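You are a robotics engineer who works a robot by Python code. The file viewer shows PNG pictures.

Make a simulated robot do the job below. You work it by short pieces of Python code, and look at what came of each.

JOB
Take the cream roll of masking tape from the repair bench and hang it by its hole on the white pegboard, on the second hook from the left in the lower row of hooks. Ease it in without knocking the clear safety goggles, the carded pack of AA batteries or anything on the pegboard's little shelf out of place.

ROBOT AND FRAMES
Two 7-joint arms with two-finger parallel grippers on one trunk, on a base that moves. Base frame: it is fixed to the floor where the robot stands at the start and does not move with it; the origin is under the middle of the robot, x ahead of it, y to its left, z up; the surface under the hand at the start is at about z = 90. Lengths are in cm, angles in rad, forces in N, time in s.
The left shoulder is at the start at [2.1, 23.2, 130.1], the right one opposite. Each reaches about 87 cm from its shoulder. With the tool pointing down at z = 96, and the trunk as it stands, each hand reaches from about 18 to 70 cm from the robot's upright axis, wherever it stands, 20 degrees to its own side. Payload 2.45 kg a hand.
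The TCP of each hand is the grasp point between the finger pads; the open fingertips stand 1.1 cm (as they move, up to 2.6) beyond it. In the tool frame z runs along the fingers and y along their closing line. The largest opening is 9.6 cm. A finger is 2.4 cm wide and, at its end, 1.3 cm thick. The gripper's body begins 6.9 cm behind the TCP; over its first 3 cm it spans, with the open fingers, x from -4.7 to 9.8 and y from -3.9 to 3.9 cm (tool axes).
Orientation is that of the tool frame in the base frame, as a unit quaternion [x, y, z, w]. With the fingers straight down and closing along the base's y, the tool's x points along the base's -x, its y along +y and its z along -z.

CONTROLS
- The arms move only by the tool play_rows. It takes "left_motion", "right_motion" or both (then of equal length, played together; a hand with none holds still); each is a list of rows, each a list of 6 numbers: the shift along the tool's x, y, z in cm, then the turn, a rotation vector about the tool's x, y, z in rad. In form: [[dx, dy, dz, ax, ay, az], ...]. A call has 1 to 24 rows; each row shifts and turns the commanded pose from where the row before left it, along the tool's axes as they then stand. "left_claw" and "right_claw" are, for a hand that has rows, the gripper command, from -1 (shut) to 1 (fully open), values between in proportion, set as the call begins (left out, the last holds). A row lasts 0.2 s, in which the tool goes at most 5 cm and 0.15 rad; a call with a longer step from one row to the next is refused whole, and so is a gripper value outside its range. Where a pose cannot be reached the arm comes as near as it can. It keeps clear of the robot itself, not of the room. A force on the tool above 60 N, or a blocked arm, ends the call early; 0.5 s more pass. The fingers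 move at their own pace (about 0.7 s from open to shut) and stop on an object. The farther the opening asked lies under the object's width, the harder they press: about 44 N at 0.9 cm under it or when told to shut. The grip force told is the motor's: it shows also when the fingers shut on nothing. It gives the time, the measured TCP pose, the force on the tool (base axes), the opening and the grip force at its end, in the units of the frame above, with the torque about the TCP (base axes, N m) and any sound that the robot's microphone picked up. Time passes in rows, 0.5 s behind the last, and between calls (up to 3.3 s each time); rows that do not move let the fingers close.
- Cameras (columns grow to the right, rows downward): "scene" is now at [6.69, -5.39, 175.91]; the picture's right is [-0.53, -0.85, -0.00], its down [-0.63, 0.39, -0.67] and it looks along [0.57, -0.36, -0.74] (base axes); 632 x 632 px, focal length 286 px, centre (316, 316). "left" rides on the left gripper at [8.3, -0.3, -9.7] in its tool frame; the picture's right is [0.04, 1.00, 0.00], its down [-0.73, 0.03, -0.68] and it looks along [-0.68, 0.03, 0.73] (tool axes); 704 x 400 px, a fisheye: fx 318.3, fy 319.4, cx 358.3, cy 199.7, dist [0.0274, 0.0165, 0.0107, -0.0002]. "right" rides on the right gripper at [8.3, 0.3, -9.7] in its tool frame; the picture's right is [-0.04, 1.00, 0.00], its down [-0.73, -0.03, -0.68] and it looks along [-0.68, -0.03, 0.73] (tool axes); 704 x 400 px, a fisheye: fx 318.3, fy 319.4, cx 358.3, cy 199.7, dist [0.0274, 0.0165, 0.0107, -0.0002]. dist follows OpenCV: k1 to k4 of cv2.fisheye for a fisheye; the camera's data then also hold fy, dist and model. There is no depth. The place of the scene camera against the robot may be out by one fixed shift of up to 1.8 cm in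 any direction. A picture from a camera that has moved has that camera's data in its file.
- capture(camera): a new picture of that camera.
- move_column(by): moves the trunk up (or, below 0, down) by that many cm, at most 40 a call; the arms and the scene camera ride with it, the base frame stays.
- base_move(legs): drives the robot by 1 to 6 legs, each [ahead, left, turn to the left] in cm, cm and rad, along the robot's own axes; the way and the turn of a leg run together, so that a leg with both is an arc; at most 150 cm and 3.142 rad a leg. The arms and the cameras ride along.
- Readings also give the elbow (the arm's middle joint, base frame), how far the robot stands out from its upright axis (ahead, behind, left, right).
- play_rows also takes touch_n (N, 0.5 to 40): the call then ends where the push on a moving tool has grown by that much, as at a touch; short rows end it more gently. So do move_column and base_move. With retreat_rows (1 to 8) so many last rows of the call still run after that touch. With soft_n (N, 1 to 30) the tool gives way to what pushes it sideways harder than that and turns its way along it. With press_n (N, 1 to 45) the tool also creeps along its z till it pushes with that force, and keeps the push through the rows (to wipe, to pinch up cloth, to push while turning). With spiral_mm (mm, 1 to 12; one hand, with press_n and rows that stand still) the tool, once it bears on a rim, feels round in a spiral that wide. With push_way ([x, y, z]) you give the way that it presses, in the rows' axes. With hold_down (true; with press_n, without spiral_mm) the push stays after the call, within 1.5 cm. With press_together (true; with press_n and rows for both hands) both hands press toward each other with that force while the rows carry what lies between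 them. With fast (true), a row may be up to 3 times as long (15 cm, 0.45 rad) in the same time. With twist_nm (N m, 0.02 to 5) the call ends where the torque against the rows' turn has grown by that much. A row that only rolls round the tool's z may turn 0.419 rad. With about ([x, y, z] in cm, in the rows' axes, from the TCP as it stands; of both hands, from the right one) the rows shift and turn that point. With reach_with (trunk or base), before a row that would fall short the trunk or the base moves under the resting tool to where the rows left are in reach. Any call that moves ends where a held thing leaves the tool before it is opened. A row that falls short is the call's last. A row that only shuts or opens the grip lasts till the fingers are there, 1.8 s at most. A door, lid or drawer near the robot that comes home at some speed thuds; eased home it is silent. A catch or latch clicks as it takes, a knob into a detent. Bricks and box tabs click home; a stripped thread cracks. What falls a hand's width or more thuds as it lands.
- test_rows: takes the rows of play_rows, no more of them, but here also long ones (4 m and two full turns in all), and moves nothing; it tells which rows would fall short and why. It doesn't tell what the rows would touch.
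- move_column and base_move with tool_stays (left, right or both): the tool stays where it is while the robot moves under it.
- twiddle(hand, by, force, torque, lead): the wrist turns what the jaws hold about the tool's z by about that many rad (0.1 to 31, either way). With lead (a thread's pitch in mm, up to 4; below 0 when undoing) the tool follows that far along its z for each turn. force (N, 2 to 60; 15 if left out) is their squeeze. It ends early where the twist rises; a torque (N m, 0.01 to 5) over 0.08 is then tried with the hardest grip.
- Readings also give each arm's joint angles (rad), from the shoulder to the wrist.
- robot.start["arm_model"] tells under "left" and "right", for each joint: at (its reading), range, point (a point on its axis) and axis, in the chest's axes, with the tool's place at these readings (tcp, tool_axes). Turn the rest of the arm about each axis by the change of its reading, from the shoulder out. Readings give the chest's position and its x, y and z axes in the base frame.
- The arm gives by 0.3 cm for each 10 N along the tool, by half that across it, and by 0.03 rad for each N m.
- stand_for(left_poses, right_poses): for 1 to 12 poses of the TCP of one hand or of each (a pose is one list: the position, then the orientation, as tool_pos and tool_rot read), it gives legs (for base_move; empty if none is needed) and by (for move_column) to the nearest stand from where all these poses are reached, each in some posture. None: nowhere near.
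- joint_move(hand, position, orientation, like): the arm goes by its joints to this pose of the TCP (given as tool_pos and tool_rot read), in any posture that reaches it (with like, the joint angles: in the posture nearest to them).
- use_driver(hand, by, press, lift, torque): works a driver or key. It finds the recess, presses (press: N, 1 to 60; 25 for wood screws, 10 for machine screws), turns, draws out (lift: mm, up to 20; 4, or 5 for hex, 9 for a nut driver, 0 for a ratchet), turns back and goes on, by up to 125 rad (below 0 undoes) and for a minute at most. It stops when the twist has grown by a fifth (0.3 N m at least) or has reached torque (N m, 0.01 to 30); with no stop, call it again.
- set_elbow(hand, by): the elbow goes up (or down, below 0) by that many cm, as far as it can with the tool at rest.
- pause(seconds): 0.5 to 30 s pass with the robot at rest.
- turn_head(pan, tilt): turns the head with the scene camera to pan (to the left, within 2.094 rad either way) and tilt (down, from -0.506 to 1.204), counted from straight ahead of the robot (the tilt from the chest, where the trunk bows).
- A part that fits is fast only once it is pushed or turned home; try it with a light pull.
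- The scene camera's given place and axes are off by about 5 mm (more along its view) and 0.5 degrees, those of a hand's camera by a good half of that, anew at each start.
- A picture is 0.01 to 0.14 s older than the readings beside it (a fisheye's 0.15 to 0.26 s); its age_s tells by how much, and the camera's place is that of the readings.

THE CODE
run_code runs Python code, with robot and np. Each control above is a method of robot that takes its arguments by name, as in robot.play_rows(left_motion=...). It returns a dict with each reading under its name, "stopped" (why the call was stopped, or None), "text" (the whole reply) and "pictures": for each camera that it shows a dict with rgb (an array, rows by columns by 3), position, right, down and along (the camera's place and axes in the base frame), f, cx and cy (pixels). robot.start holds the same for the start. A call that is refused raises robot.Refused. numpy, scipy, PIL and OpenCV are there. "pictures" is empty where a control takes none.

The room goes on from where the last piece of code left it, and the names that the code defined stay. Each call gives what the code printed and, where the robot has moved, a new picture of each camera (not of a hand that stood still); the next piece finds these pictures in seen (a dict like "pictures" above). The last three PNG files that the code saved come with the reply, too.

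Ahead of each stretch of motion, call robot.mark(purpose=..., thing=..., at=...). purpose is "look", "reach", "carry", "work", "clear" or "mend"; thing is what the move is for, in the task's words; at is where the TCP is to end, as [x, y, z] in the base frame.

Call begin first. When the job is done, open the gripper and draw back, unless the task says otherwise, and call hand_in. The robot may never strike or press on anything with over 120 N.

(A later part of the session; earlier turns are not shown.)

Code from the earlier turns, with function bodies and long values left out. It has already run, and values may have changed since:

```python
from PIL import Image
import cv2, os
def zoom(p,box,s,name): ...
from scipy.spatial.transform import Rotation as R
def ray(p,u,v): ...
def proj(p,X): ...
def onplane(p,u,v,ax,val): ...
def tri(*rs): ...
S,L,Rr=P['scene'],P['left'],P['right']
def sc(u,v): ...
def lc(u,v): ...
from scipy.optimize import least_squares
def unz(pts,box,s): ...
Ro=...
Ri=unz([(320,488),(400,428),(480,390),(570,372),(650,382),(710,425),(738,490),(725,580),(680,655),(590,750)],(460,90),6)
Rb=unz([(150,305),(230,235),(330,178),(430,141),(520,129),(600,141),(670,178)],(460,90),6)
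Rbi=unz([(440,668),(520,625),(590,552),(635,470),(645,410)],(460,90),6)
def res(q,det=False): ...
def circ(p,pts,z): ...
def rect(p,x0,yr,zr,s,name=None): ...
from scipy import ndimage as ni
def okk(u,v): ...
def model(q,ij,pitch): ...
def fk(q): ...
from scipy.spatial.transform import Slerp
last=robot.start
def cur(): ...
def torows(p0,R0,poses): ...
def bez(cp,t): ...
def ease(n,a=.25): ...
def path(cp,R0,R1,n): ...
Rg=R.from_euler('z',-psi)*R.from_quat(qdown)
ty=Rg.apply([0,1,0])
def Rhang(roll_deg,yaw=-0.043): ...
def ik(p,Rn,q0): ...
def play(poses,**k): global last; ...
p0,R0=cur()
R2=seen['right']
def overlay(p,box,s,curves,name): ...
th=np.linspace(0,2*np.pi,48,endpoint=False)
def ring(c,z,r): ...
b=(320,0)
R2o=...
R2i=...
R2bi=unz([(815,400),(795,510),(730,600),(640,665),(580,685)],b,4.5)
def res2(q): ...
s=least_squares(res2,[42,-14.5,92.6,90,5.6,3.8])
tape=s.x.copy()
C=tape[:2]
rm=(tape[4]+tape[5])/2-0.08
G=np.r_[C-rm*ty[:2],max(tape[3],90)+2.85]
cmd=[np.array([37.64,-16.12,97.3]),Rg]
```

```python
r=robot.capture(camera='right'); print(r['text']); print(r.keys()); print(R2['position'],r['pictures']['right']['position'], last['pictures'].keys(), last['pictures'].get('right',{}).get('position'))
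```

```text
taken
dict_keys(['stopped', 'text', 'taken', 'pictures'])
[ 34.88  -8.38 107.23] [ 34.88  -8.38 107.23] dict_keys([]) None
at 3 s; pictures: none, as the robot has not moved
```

```python
p0,R0=cur()
Gt=G+[-0.1,0,0.2]
play(path([p0,Gt],R0,Rg,5));
last=robot.play_rows(right_motion=[[0]*6],right_claw=-1); print(last['text'])
```

```text
max step 1.12 0.002
time: 4.6
left_tool_pos: [31.46, 0.54, 157.26]
left_tool_rot: [0.0, 1.0, 0.002, -0.001]
left_force: [-0.6, 0.0, -0.3]
left_ft_torque: [-0.03, 0.02, 0.0]
left_finger_gap: 9.61
left_finger_force: 0.1
left_joint angles: [2.794, 0.079, -1.946, 1.038, -0.396, 2.011, -2.147]
left_elbow: [15.14, 23.18, 162.21]
right_tool_pos: [37.69, -15.96, 93.01]
right_tool_rot: [0.576, 0.818, -0.001, -0.001]
right_force: [0.2, 0.0, -0.7]
right_ft_torque: [0.01, -0.02, -0.01]
right_finger_gap: 4.77
right_finger_force: 0.1
right_joint angles: [0.785, 0.723, -1.136, 2.051, -2.14, 1.703, -0.757]
right_elbow: [22.5, -43.88, 111.41]
right joints allow a turn about the tool's z of: [4.014, -2.443]
trunk travel left (down, up): [-46.7, 9.9]
robot x, y, heading: [-0.12, 0.01, -0.001]
stands out: [42.7, 27.5, 30.9, 51.5]
chest position: [0.57, -0.13, 129.95]
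chest axes: [[1.0, 0.0, -0.0076], [0.0, 1.0, 0.0014], [0.0076, -0.0014, 1.0]]
head pan, tilt: [-0.562, 0.827]
time: 5.4
left_tool_pos: [31.45, 0.53, 157.26]
left_tool_rot: [0.0, 1.0, 0.002, -0.001]
left_force: [0.2, -0.1, 0.1]
left_mean force: [0.2, -0.2, 0.39]
left_ft_torque: [0.0, -0.01, 0.0]
left_finger_gap: 9.61
left_finger_force: 0.1
left_joint angles: [2.794, 0.079, -1.946, 1.038, -0.396, 2.011, -2.147]
left_elbow: [15.14, 23.18, 162.21]
right_tool_pos: [37.68, -15.91, 93.0]
right_tool_rot: [0.576, 0.818, -0.001, 0.002]
right_force: [0.5, -0.1, 0.5]
right_mean force: [0.24, 0.07, 0.54]
right_ft_torque: [-0.01, 0.03, -0.02]
right_finger_gap: 1.72
right_finger_force: 44.2
right_joint angles: [0.785, 0.721, -1.14, 2.054, -2.147, 1.705, -0.752]
right_elbow: [22.31, -43.89, 111.13]
right joints allow a turn about the tool's z of: [4.014, -2.443]
trunk travel left (down, up): [-46.7, 9.9]
robot x, y, heading: [-0.12, 0.01, -0.001]
stands out: [42.5, 27.5, 30.9, 51.5]
chest position: [0.56, -0.14, 129.96]
chest axes: [[1.0, 0.0, -0.0075], [0.0, 1.0, 0.0015], [0.0075, -0.0015, 1.0]]
head pan, tilt: [-0.562, 0.827]
at 5 s; pictures: scene, right
```

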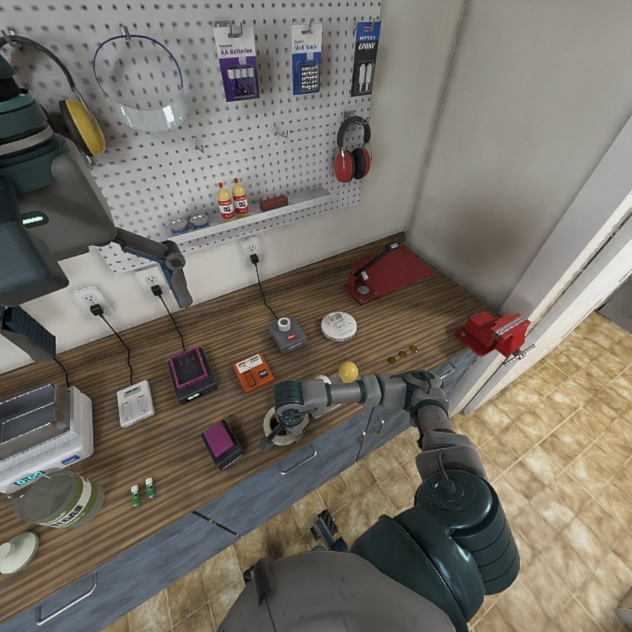

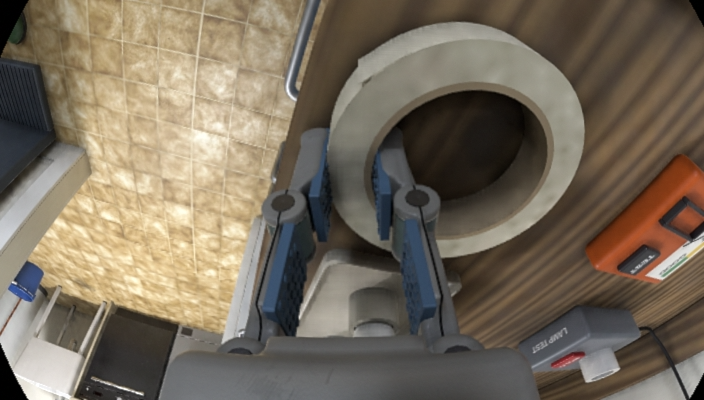

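```python
R3=seen['right']
p0,R0=cur()
off=R0.inv().apply(np.array([*C,91.26])-p0); print('roll centre in tool',off)
Rh=Rhang(45)
Ppre=np.array([78,-22.5,149.8])-Rh.apply(off); print(Ppre)
Pa=Ppre-[6,0,0]
n=24; ts=ease(n,.2); sl=Slerp([0,1],R.concatenate([R0,Rh]))
def sm(t,a,b):
    t=np.clip((t-a)/(b-a),0,1); return float(0.5*t+0.5*t*t*(3-2*t))
poses=[(bez([p0,p0+[0,0,24],[53,-19,145],Pa],t),sl(sm(t,.07,1))) for t in ts]
r=robot.test_rows(right_motion=torows(p0,R0,poses)); print(r['text'])
if r['text'].startswith('every row'):
    robot.mark(purpose='carry',thing='cream roll of masking tape',at=[89.5,-19.7,143.6])
    play(poses)
```

```text
roll centre in tool [-0.06  4.62  1.74]
[ 76.4  -19.12 146.58]
every row is in reach
max step 3.71 0.125
time: 11.3
left_tool_pos: [31.3, 0.53, 157.24]
left_tool_rot: [0.0, 1.0, 0.002, -0.001]
left_force: [0.5, 0.4, -0.2]
left_ft_torque: [-0.02, 0.02, -0.02]
left_finger_gap: 9.61
left_finger_force: 0.1
left_joint angles: [2.798, 0.087, -1.946, 1.059, -0.394, 1.998, -2.142]
left_elbow: [14.61, 23.83, 162.33]
right_tool_pos: [70.29, -19.2, 146.56]
right_tool_rot: [0.659, 0.256, 0.649, 0.282]
right_force: [0.6, -0.4, -0.4]
right_ft_torque: [0.04, 0.01, 0.02]
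right_finger_gap: 1.72
right_finger_force: 43.3
right_joint angles: [1.567, 0.595, -1.065, 1.613, -2.866, 1.124, 0.229]
right_elbow: [32.09, -40.28, 131.41]
right joints allow a turn about the tool's z of: [2.793, -4.363]
trunk travel left (down, up): [-46.7, 9.9]
robot x, y, heading: [-0.12, 0.01, -0.001]
stands out: [73.1, 27.5, 31.2, 48.5]
chest position: [0.53, -0.2, 130.09]
chest axes: [[1.0, 0.0, -0.0082], [0.0, 1.0, 0.0014], [0.0082, -0.0014, 1.0]]
head pan, tilt: [-0.562, 0.827]
at 11 s; pictures: scene, right
```

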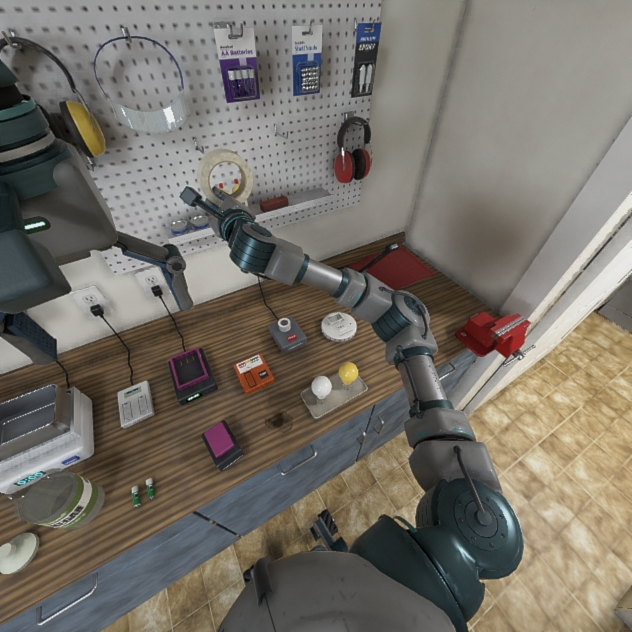

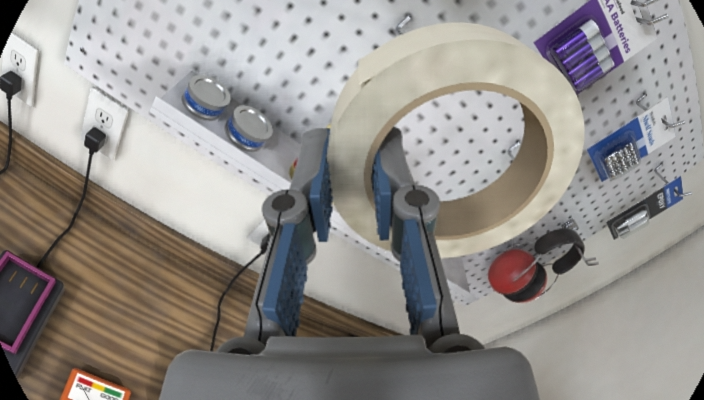

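```python
R4=seen['right']; S4=seen['scene']; T4=cur()
def rectp(p,q,yr,zr,s,name=None):
    x0,yaw=q
    ys=np.arange(yr[0],yr[1],-1/s); zs=np.arange(zr[0],zr[1],-1/s)
    Y,Z=np.meshgrid(ys,zs); X=np.c_[x0+yaw*(Y.ravel()+23),Y.ravel(),Z.ravel()]; uv=proj(p,X).astype(np.float32)
    im=cv2.remap(p['rgb'],uv[:,0].reshape(Y.shape),uv[:,1].reshape(Y.shape),cv2.INTER_CUBIC)
    if name: Image.fromarray(im).save(name)
    return im
rectp(R4,(94.6,.043),(10,-70),(178,115),14,'a.png'); rectp(S4,(94.6,.043),(10,-70),(178,115),14,'b.png')
zoom(S4,(180,125,220,165),20,'c.png')
```

```text
at 11 s; pictures: a.png, b.png, c.png
```

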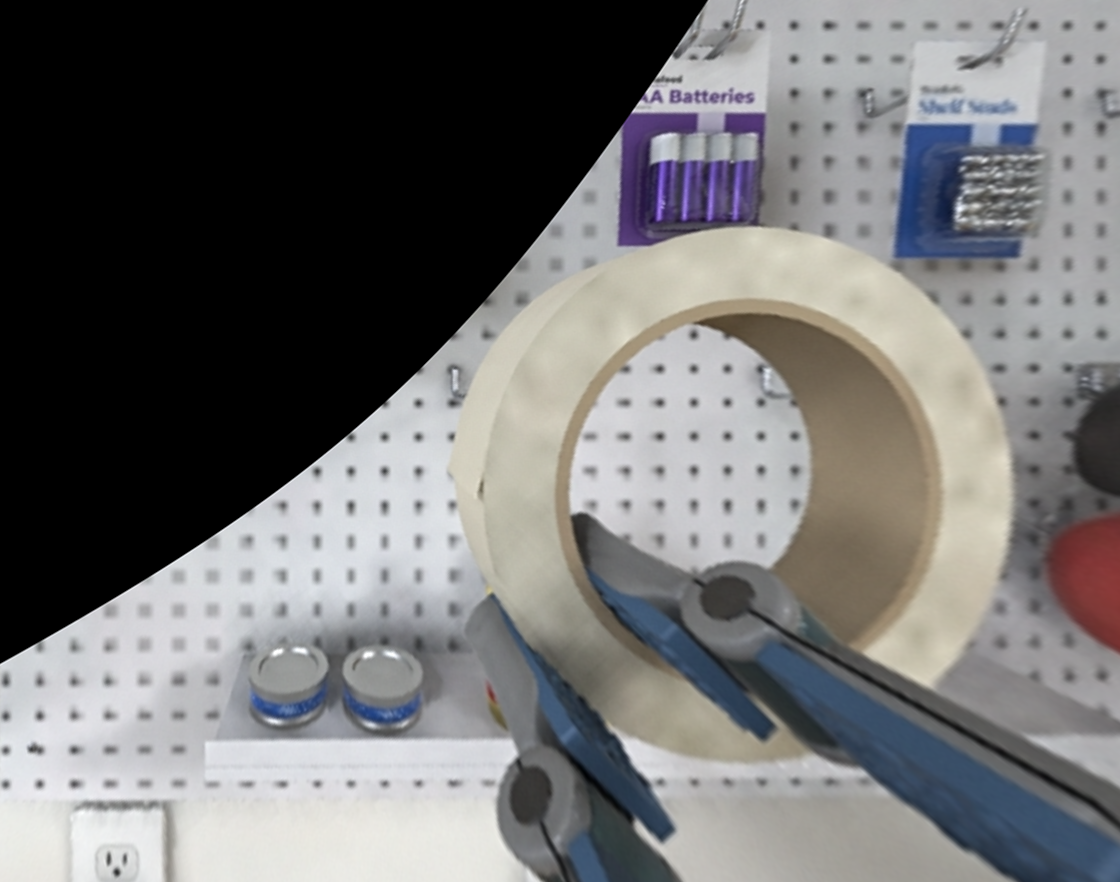

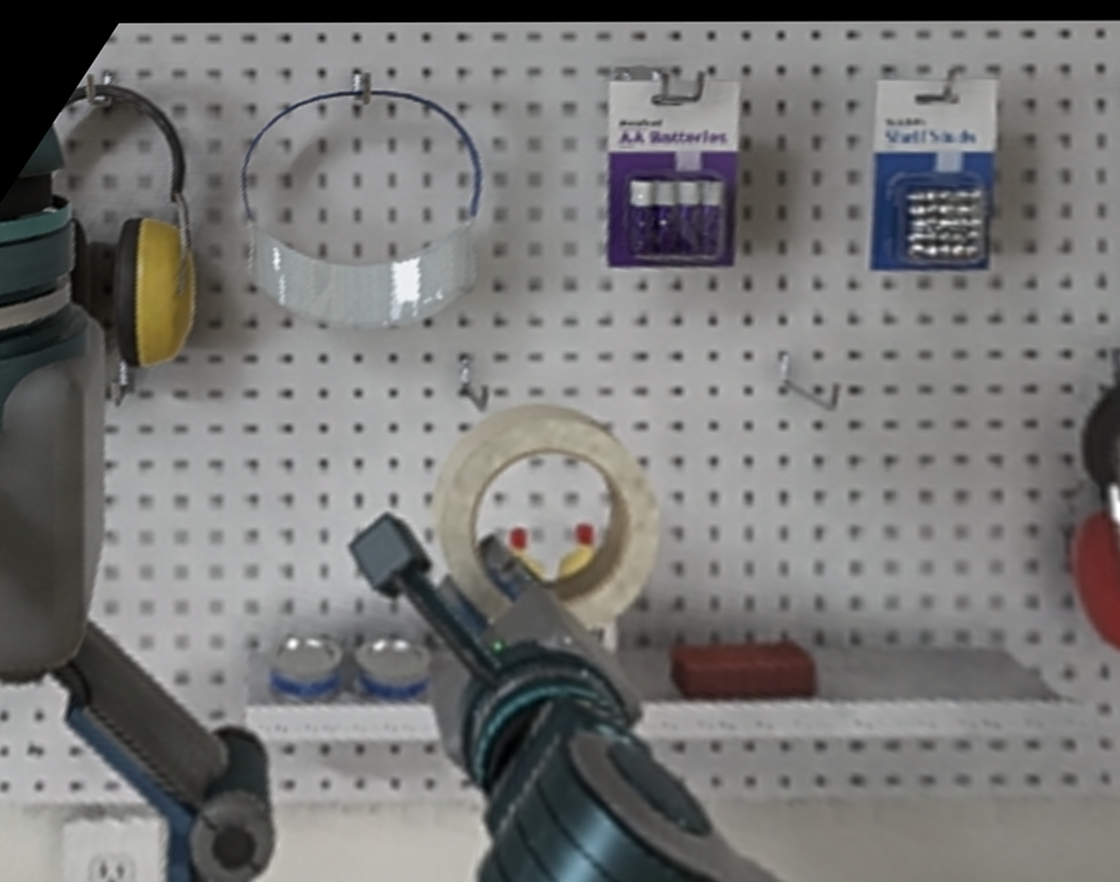

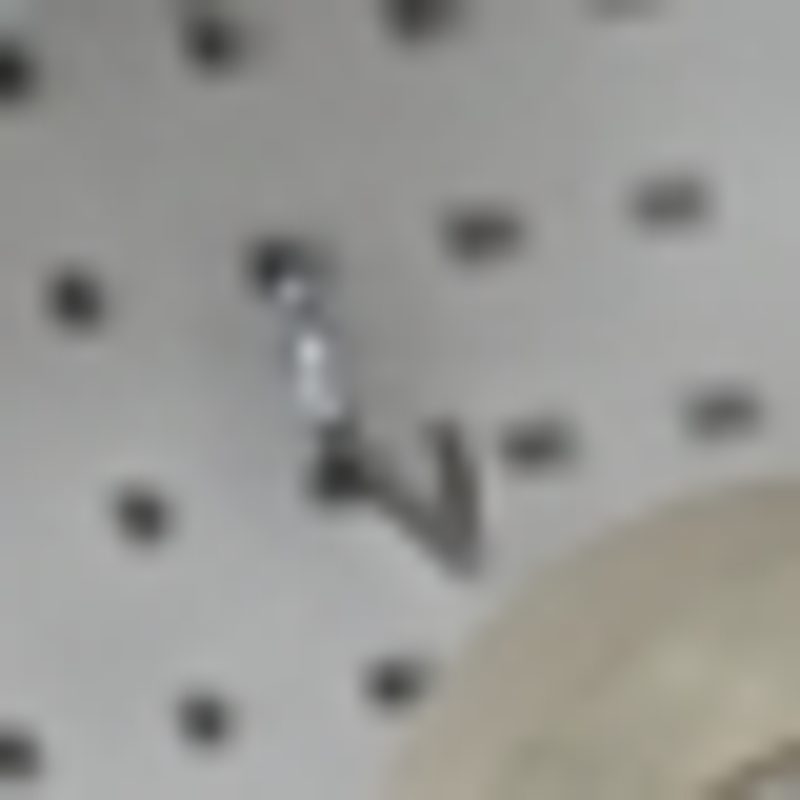

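```python
def gridfit(p,regs,ref,step,s=14,q=(94.6,.043),thr=-8,pitch=2.54):
    im=rectp(p,q,(10,-70),(178,115),s).astype(float).mean(2)
    g=ni.gaussian_filter(im,3.5)-ni.gaussian_filter(im,10)
    vv,uu=np.nonzero((g==ni.minimum_filter(g,19))&(g<thr))
    Hh=np.array([(u,v) for u,v in zip(uu,vv) if any(a<u<c and b<v<d for a,b,c,d in regs)],float)
    Y=10-Hh[:,0]/s; X=np.c_[q[0]+q[1]*(Y+23),Y,178-Hh[:,1]/s]; uv=proj(p,X)
    ij=np.round(-(Hh-np.array(ref))/np.array(step))
    f=least_squares(lambda w:(proj(p,model(w,ij,pitch))-uv).ravel(),[95,10-ref[0]/s,178-ref[1]/s,0.04,0],loss='soft_l1',f_scale=.5)
    print(len(Hh),np.round(f.x,3).tolist(),np.median(np.abs(f.fun)).round(2),(np.abs(f.fun)>2).sum()); return f.x
for pitch in (2.5,2.54):
    gR=gridfit(R4,[(300,490,445,630),(370,420,445,490),(170,590,300,635),(585,420,790,525),(630,355,750,420),(785,45,850,215),(1020,280,1110,350),(60,665,200,735)],(454,368),(34.6,34.6),pitch=pitch)
    gS=gridfit(S4,[(150,410,410,510),(490,20,595,380),(670,420,1030,620),(770,20,860,340),(490,300,1030,345)],(464,357),(35.4,35.4),pitch=pitch)
print('scene offset',gR[:3]-gS[:3])
n_=np.array([np.cos(gS[3]),-np.sin(gS[3]),0]); e_=np.array([np.sin(gS[3]),np.cos(gS[3]),0])
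def inhook(p,u,v,g,k=0):
    o,d=ray(p,u,v); r0=g[:3]+k*2.54*e_; X=o+d*((r0-o)@e_)/(d@e_); return round((X-r0)@n_,2),round(X[2]-r0[2],2)
for n,(u,v) in zip(['base','bend','tip'],unz([(325,430),(462,560),(447,425)],(180,125),20)): print('h2',n,inhook(S4,u,v,gS))
def unrect(p,u,v,q=(94.6,.043),s=14):
    y=10-u/s; return proj(p,[q[0]+q[1]*(y+23),y,178-v/s])[0]
for n,(u,v) in zip(['base','bend','tip'],[(786,382),(833,406),(836,384)]): print('h3',n,inhook(S4,*unrect(S4,u,v),gS,-9))
print(R4['position'],S4['position'])
```

```text
72 [95.183, -22.508, 151.693, 0.037, -0.002] 0.21 0
147 [93.427, -22.893, 152.853, 0.042, -0.006] 0.12 0
72 [95.733, -22.656, 151.678, 0.037, -0.002] 0.21 0
147 [94.811, -23.176, 152.48, 0.042, -0.006] 0.12 0
scene offset [ 0.92  0.52 -0.8 ]
h2 base (np.float64(0.13), np.float64(-1.98))
h2 bend (np.float64(-7.26), np.float64(-1.47))
h2 tip (np.float64(-8.64), np.float64(0.4))
h3 base (np.float64(-0.56), np.float64(-1.67))
h3 bend (np.float64(-7.85), np.float64(-1.14))
h3 tip (np.float64(-8.28), np.float64(0.42))
[ 60.79 -13.21 152.59] [  6.89  -5.24 176.15]
at 11 s; pictures: none, as the robot has not moved
```

```python
robot.mark(purpose='carry',thing='cream roll of masking tape',at=[89.6,-19.2,143.4])
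last=robot.base_move(legs=[[5.5,0,0]]); print(last['text'])
```

```text
time: 12.8
left_tool_pos: [37.23, 0.58, 157.05]
left_tool_rot: [0.0, 1.0, 0.001, -0.003]
left_force: [-0.3, -0.4, 0.3]
left_ft_torque: [-0.03, 0.07, 0.0]
left_finger_gap: 9.61
left_finger_force: 0.0
left_joint angles: [2.796, 0.087, -1.946, 1.056, -0.394, 2.0, -2.142]
left_elbow: [20.35, 23.46, 162.1]
right_tool_pos: [76.22, -19.26, 146.35]
right_tool_rot: [0.66, 0.257, 0.648, 0.281]
right_force: [-0.7, 0.1, -1.2]
right_ft_torque: [0.06, 0.03, 0.01]
right_finger_gap: 1.72
right_finger_force: 43.6
right_joint angles: [1.567, 0.592, -1.065, 1.607, -2.866, 1.122, 0.229]
right_elbow: [37.53, -40.14, 131.65]
trunk travel left (down, up): [-47.0, 9.7]
robot x, y, heading: [5.04, -0.25, 0.001]
stands out: [73.5, 29.5, 31.1, 48.4]
chest position: [6.29, -0.17, 130.17]
chest axes: [[0.9999, 0.0001, -0.0109], [-0.0001, 1.0, 0.0014], [0.0109, -0.0014, 0.9999]]
head pan, tilt: [-0.562, 0.829]
at 13 s; pictures: scene, right, left
```

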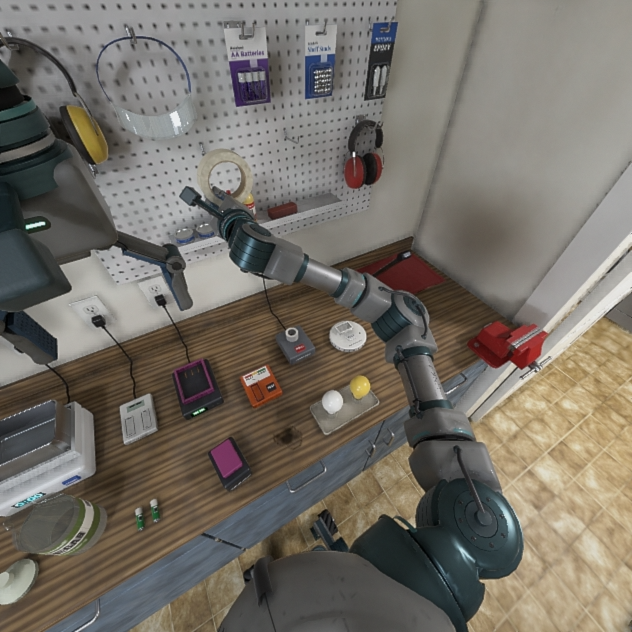

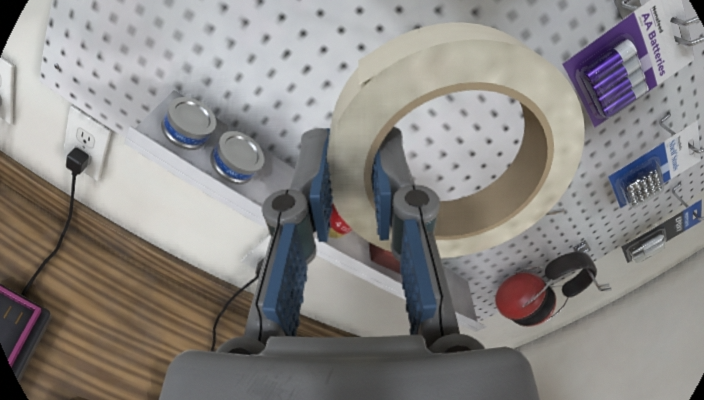

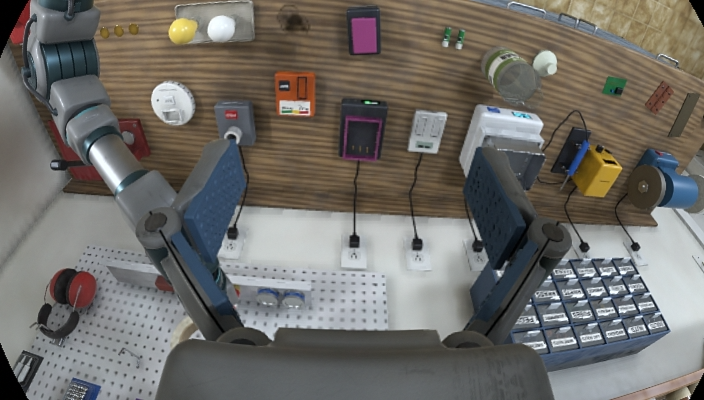

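```python
R5=robot.capture(camera='right')['pictures']['right']; S5=robot.capture(camera='scene')['pictures']['scene']; L5=seen['left']
print(seen['right']['position'],R5['position'])
def autofit(p,g0,s=14,q=None,thr=-8):
    q=(g0[0],g0[3]); rgb=rectp(p,q,(10,-70),(178,115),s).astype(float); im=rgb.mean(2)
    bg=ni.gaussian_filter(im,10); g=ni.gaussian_filter(im,3.5)-bg
    sat=ni.gaussian_filter(np.abs(rgb[...,0]-rgb[...,2]),8); mn_=ni.minimum_filter(bg,25)
    vv,uu=np.nonzero((g==ni.minimum_filter(g,19))&(g<thr)&(sat<9)&(mn_>115))
    Y=10-uu/s; Z=178-vv/s; X=np.c_[q[0]+q[1]*(Y+23),Y,Z]
    f_=np.c_[Y-g0[1],Z-g0[2]]/2.54; ph=np.angle(np.exp(2j*np.pi*f_).mean(0))/2/np.pi
    ij=np.round(f_-ph); ok=(np.abs(f_-ph-ij).max(1)<.3)&(Z>133)&(Y>-55)
    uv=proj(p,X[ok]); ij=ij[ok]
    f=least_squares(lambda w:(proj(p,model(w,ij,2.54))-uv).ravel(),g0,loss='soft_l1',f_scale=.4)
    print(ok.sum(),np.round(f.x,3).tolist(),np.median(np.abs(f.fun)).round(2),(np.abs(f.fun)>2).sum()); return f.x
gR5=autofit(R5,gR); gS5=autofit(S5,gS)
rectp(S5,(gS5[0],gS5[3]),(10,-45),(178,128),20,'a.png')
zoom(L5,(260,0,330,50),10,'b.png')
rectp(L5,(95.7,.04),(-35,-60),(158,140),36,'c.png')
print(S5['position'],L5['position'])
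```

```text
[ 66.78 -13.33 152.48] [ 66.78 -13.33 152.48]
70 [96.37, -22.856, 151.415, 0.033, -0.003] 0.28 14
228 [94.713, -23.196, 152.531, 0.039, -0.005] 0.16 5
[ 12.75  -5.24 176.13] [ 29.19   0.45 166.81]
at 13 s; pictures: a.png, b.png, c.png
```

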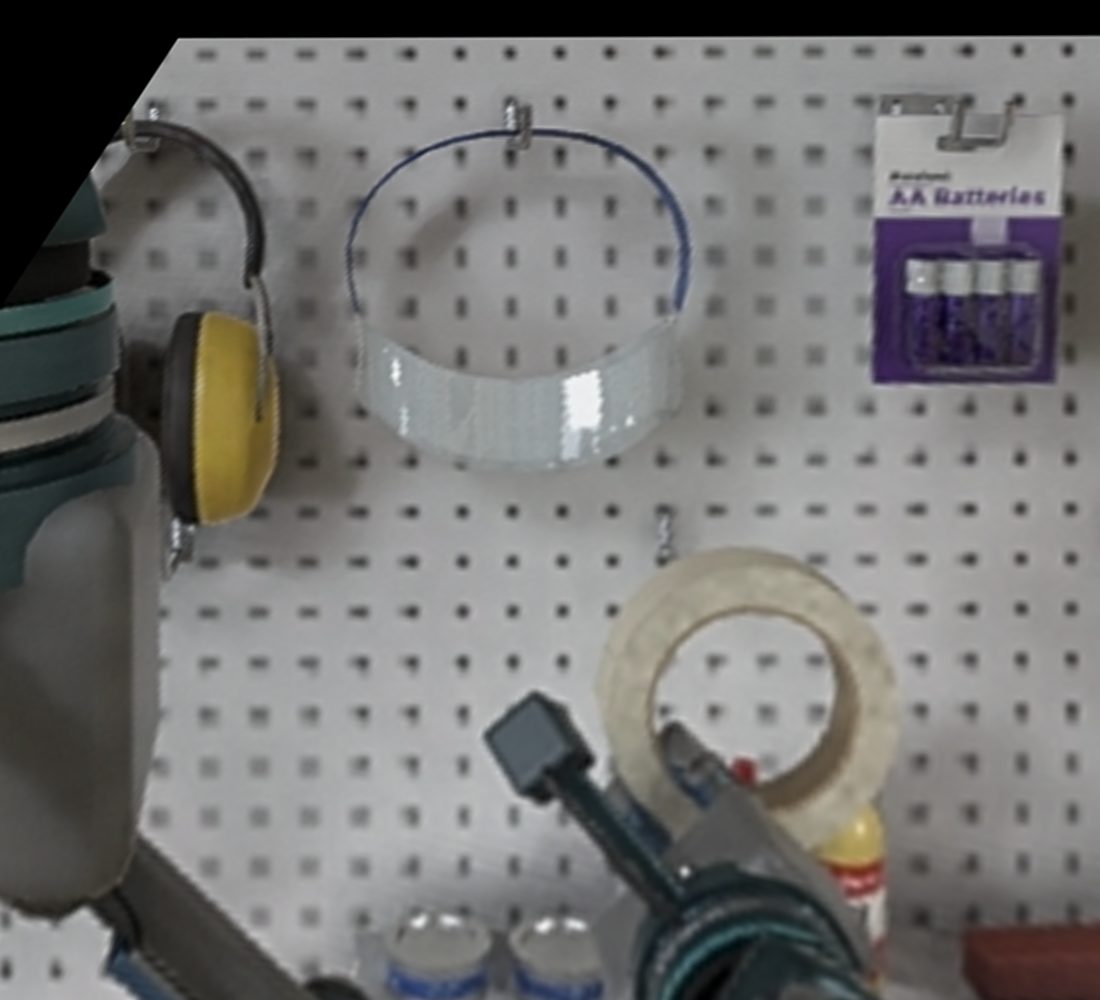

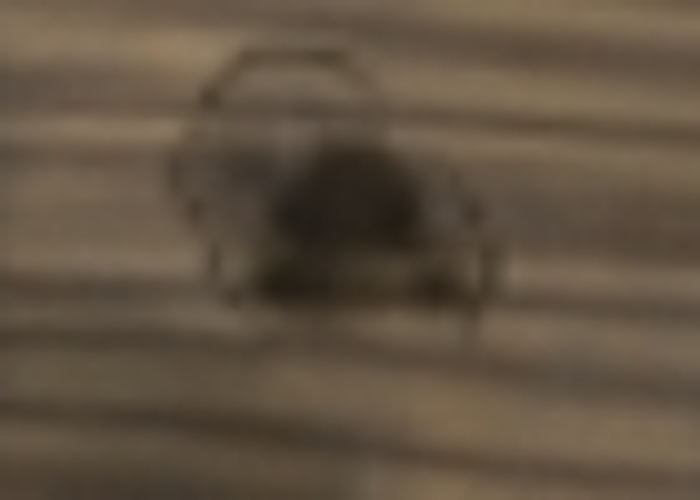

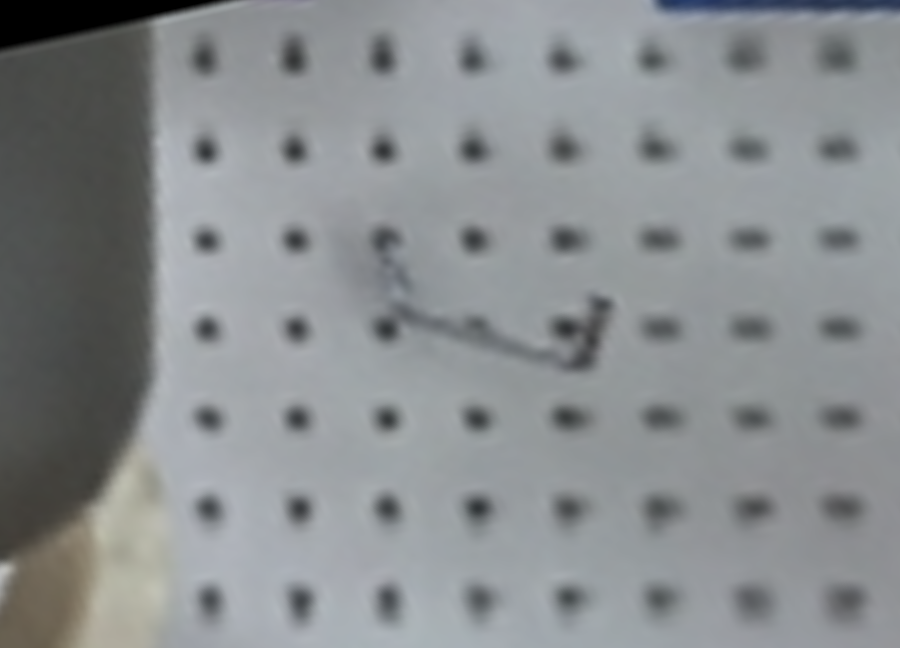

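```python
gR5=gridfit(R5,[(250,530,400,600),(350,450,400,530),(530,420,700,500),(580,370,670,420),(150,630,230,720),(760,200,860,260)],(454,368),(35,35))
rectp(R5,(94.6,.043),(10,-70),(178,115),14,'a.png')
p0,R0=cur()
def ringw(p,Rn,zoff,r): return p+Rn.apply(np.c_[off[0]+r*np.cos(th),off[1]+r*np.sin(th),np.full(th.size,off[2]+zoff)])
cv=[(ringw(p0,R0,-1.26,5.68),(255,0,0)),(ringw(p0,R0,-1.26,3.83),(255,0,0)),(ringw(p0,R0,1.26,3.83),(0,255,0))]
overlay(R5,(300,0,620,280),3.5,cv,'b.png')
overlay(S5,(180,130,270,220),10,cv,'c.png')
print(p0+R0.apply(off),R0.apply([0,0,1]))
```

```text
46 [96.379, -22.878, 151.441, 0.043, -0.004] 0.45 14
[ 77.85 -22.65 149.55] [ 1.   -0.04 -0.  ]
at 13 s; pictures: a.png, b.png, c.png
```

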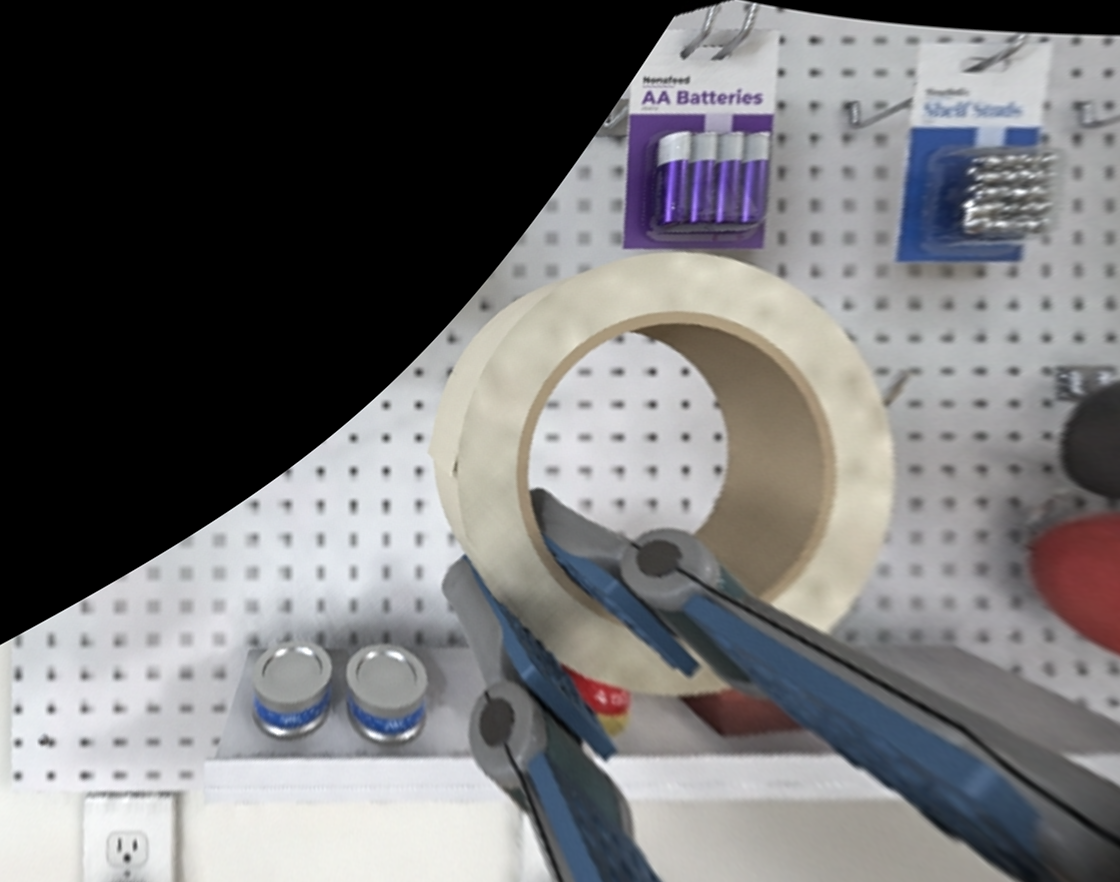

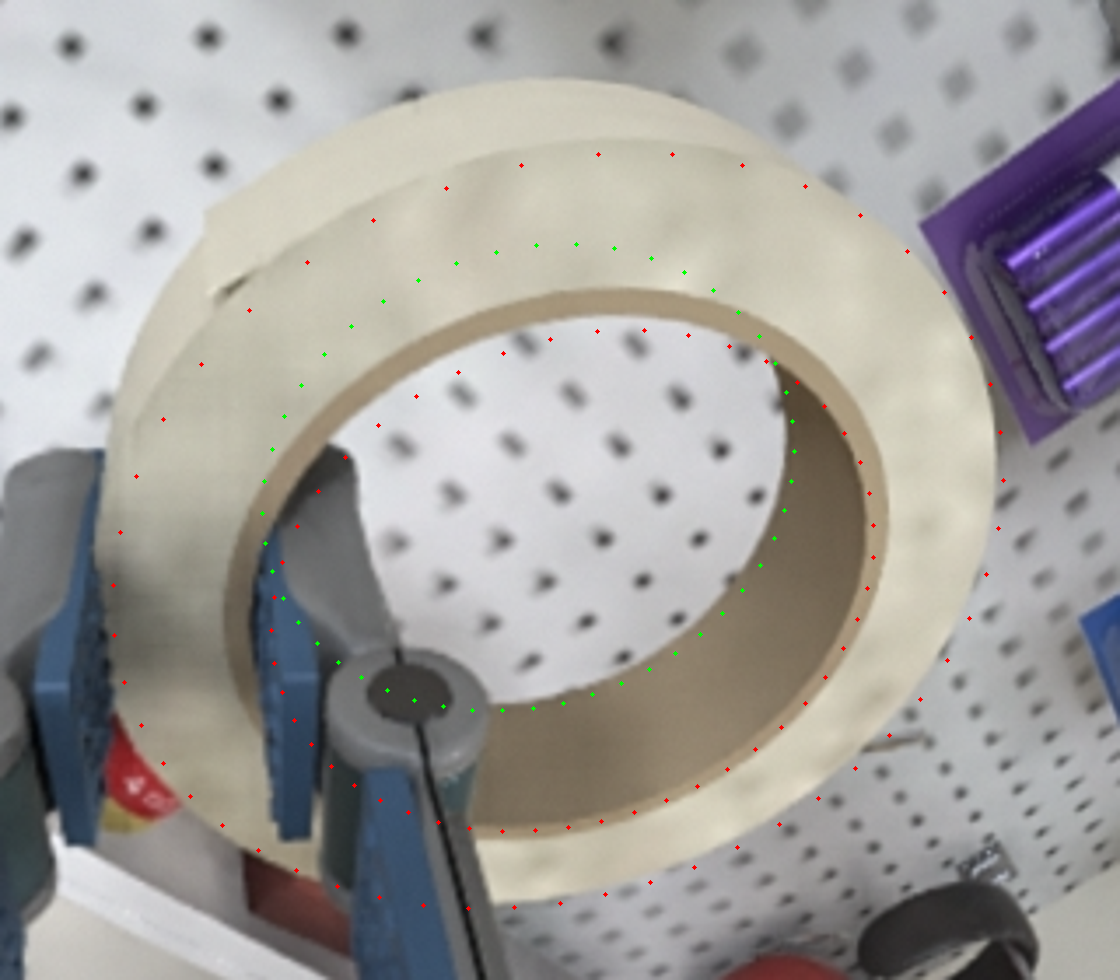

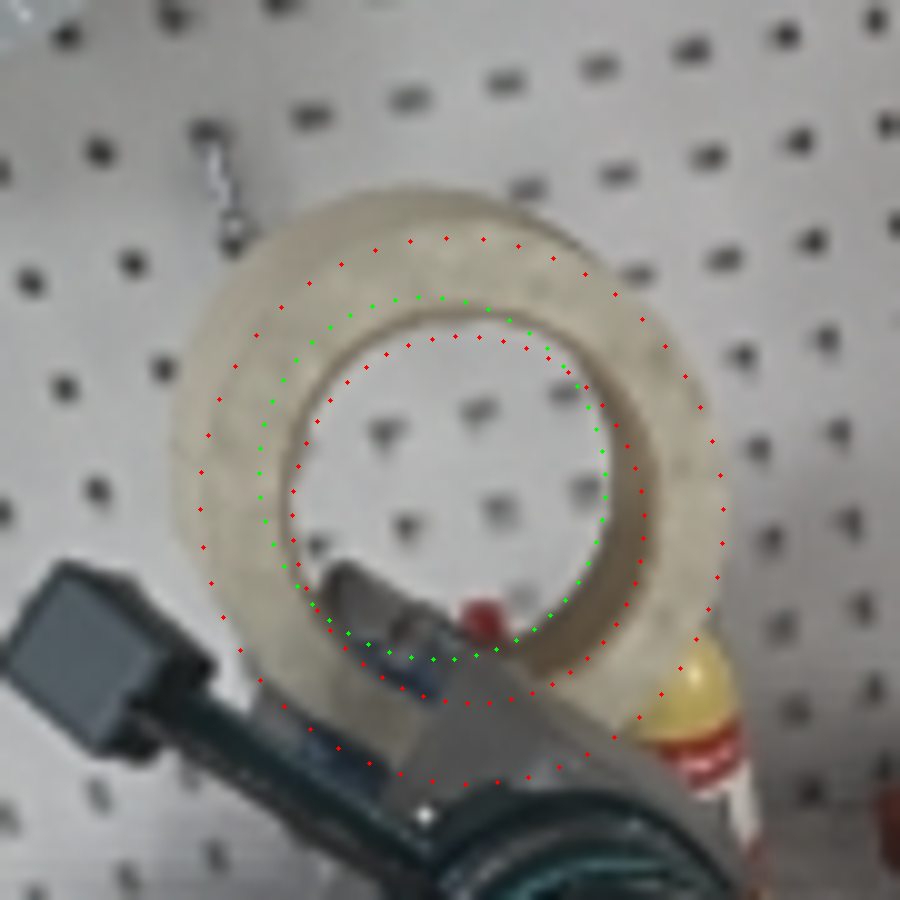

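```python
last=robot.pause(seconds=0.5); p0,R0=cur(); print(p0,last['chest position'],last['robot x, y, heading'],last.get('right_mean force'))
P1=np.array([85.0,-22.7,149.55])-Rh.apply(off)
P2=np.array([91.5,-22.9,149.3])-Rh.apply(off); P3=np.array([91.5,-22.9,146.3])-Rh.apply(off)
poses=path([p0,P1],R0,Rh,7)
r=robot.test_rows(right_motion=torows(p0,R0,poses+[(P2,Rh),(P3,Rh)])); print(r['text'])
if r['text'].startswith('every row'): play(poses)
```

```text
[ 76.02 -19.12 146.54] [6.01, -0.24, 130.18] [5.04, -0.25, 0.001] [-0.32, 0.26, -0.76]
every row is in reach
max step 1.28 0.001
time: 15.1
left_tool_pos: [36.87, 0.59, 157.08]
left_tool_rot: [0.001, 1.0, 0.001, -0.001]
left_force: [0.5, -0.9, 0.1]
left_ft_torque: [-0.01, 0.0, 0.01]
left_finger_gap: 9.61
left_finger_force: 0.0
left_joint angles: [2.798, 0.086, -1.946, 1.056, -0.394, 2.0, -2.143]
left_elbow: [20.22, 23.68, 162.56]
right_tool_pos: [83.14, -19.38, 146.35]
right_tool_rot: [0.659, 0.257, 0.649, 0.281]
right_force: [0.0, 0.2, 0.2]
right_ft_torque: [0.03, 0.04, 0.01]
right_finger_gap: 1.72
right_finger_force: 44.4
right_joint angles: [1.621, 0.463, -1.122, 1.25, -2.864, 0.901, 0.195]
right_elbow: [39.49, -35.96, 132.78]
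right joints allow a turn about the tool's z of: [2.793, -4.189]
trunk travel left (down, up): [-47.0, 9.7]
robot x, y, heading: [5.06, -0.25, 0.001]
stands out: [80.5, 29.5, 31.1, 44.4]
chest position: [6.0, -0.22, 130.14]
chest axes: [[1.0, 0.0, -0.0085], [0.0, 1.0, 0.0012], [0.0085, -0.0012, 1.0]]
head pan, tilt: [-0.562, 0.827]
at 15 s; pictures: scene, right, left
```

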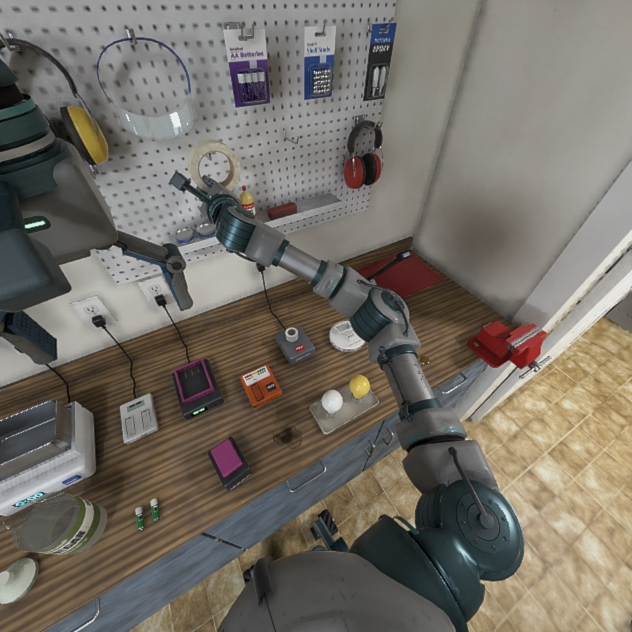

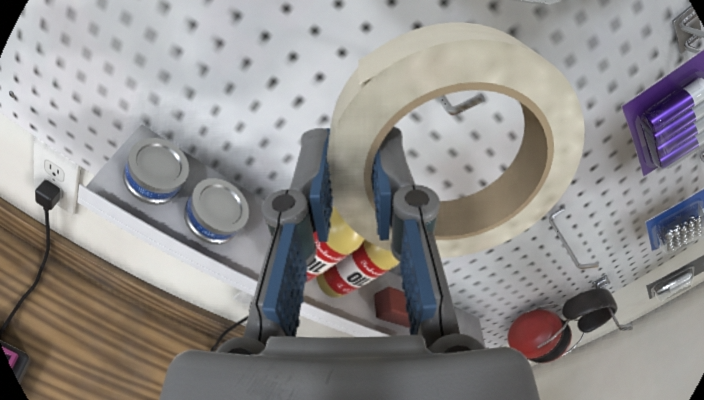

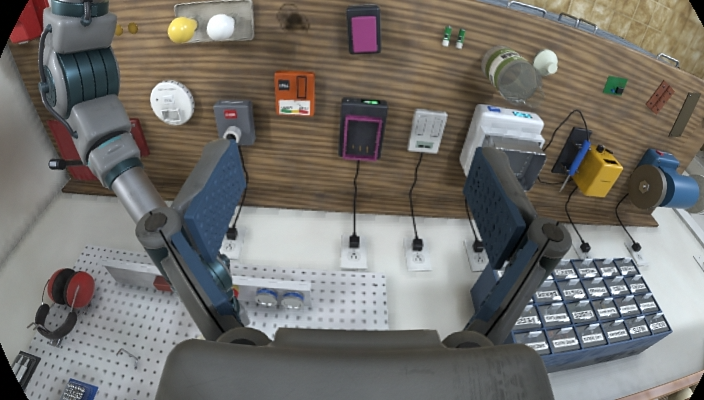

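```python
R6=seen['right']; S6=seen['scene']
g6=autofit(R6,np.array([95.8,-22.7,151.6,.04,0])); g6=autofit(R6,g6)
zoom(R6,(420,70,520,140),10,'a.png'); rectp(R6,(g6[0],g6[3]),(10,-70),(178,115),14,'b.png'); zoom(S6,(160,110,270,220),9,'c.png')
for n,(u,v) in zip(['arm','bend','tip'],[(443,98),(453,111),(483,96)]): print('h2',n,inhook(R6,u,v,g6),[onplane(R6,u,v,1,y) for y in (-22.3,-22.7)])
for n,(u,v) in zip(['top','base','bend','tip'],[(561,210),(551,217),(580,266),(597,264)]): print('h3',n,inhook(R6,u,v,g6,-9))
p0,R0=cur(); print(p0+R0.apply(off))
print('bottle caps',tri(ray(S4,*unrect(S4,518,530)),ray(S5,227.7,190.3)))
```

```text
118 [95.945, -22.913, 151.765, 0.038, -0.001] 0.3 8
119 [95.958, -22.9, 151.754, 0.039, -0.001] 0.31 7
h2 arm (np.float64(-5.77), np.float64(-1.59)) [array([ 89.57, -22.3 , 150.25]), array([ 90.27, -22.7 , 150.16])]
h2 bend (np.float64(-7.66), np.float64(-1.42)) [array([ 87.88, -22.3 , 150.39]), array([ 88.5, -22.7, 150.3])]
h2 tip (np.float64(-8.39), np.float64(0.33)) [array([ 87.21, -22.3 , 152.1 ]), array([ 87.81, -22.7 , 152.08])]
h3 top (np.float64(-0.34), np.float64(-0.3))
h3 base (np.float64(-0.4), np.float64(-1.69))
h3 bend (np.float64(-7.46), np.float64(-1.35))
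h3 tip (np.float64(-8.21), np.float64(0.25))
[ 84.76 -22.77 149.55]
bottle caps (array([ 87.29, -25.24, 143.09]), [0.02, 0.02])
at 15 s; pictures: a.png, b.png, c.png
```

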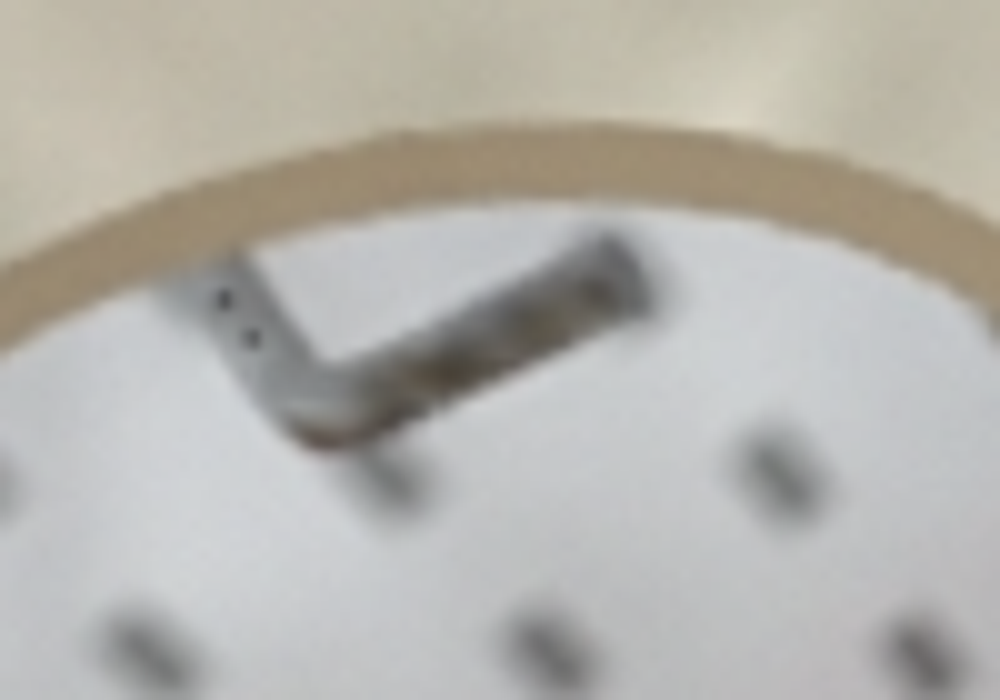

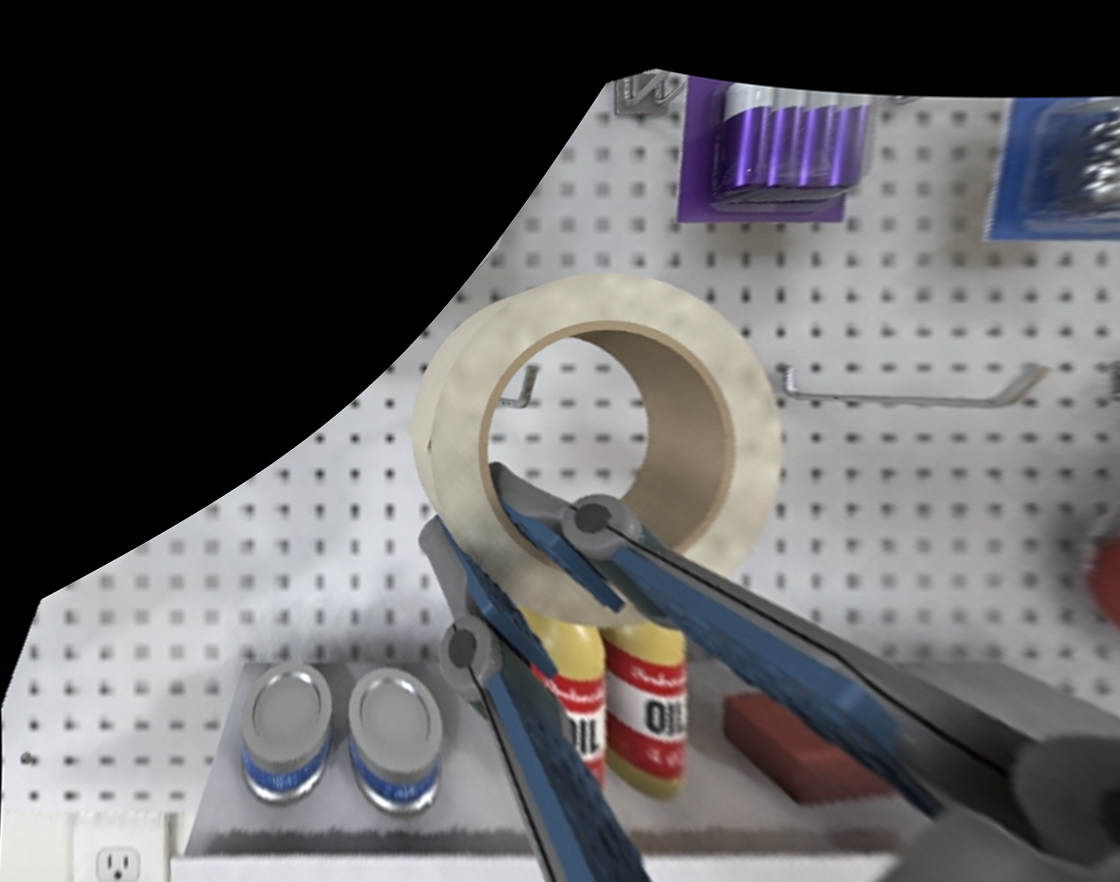

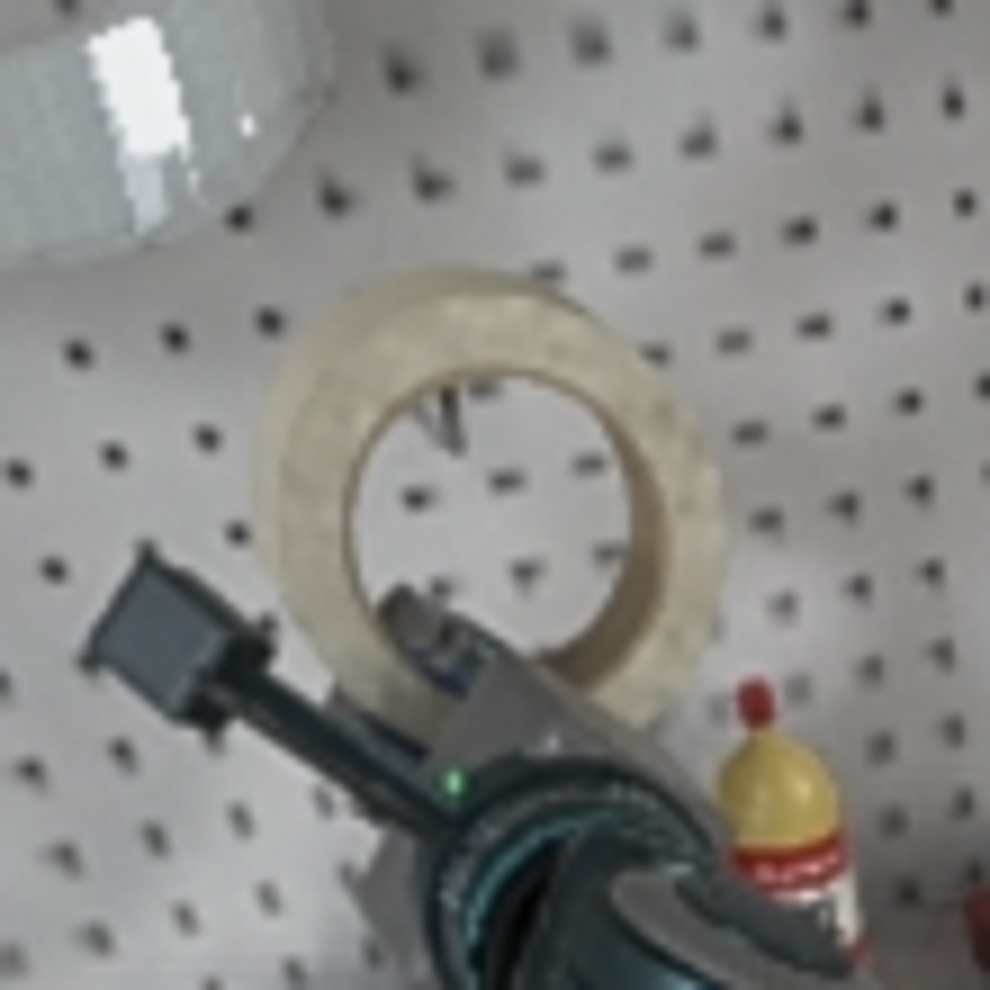

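```python
gS0=autofit(S,gS); gS6=autofit(S6,gS)
zoom(S,(205,170,260,225),18,'a.png'); zoom(R6,(295,200,415,310),9,'b.png'); zoom(S4,(208,170,244,200),25,'c.png')
```

```text
263 [94.699, -23.167, 152.516, 0.04, -0.005] 0.16 4
222 [94.676, -23.202, 152.535, 0.039, -0.005] 0.16 4
at 15 s; pictures: a.png, b.png, c.png
```

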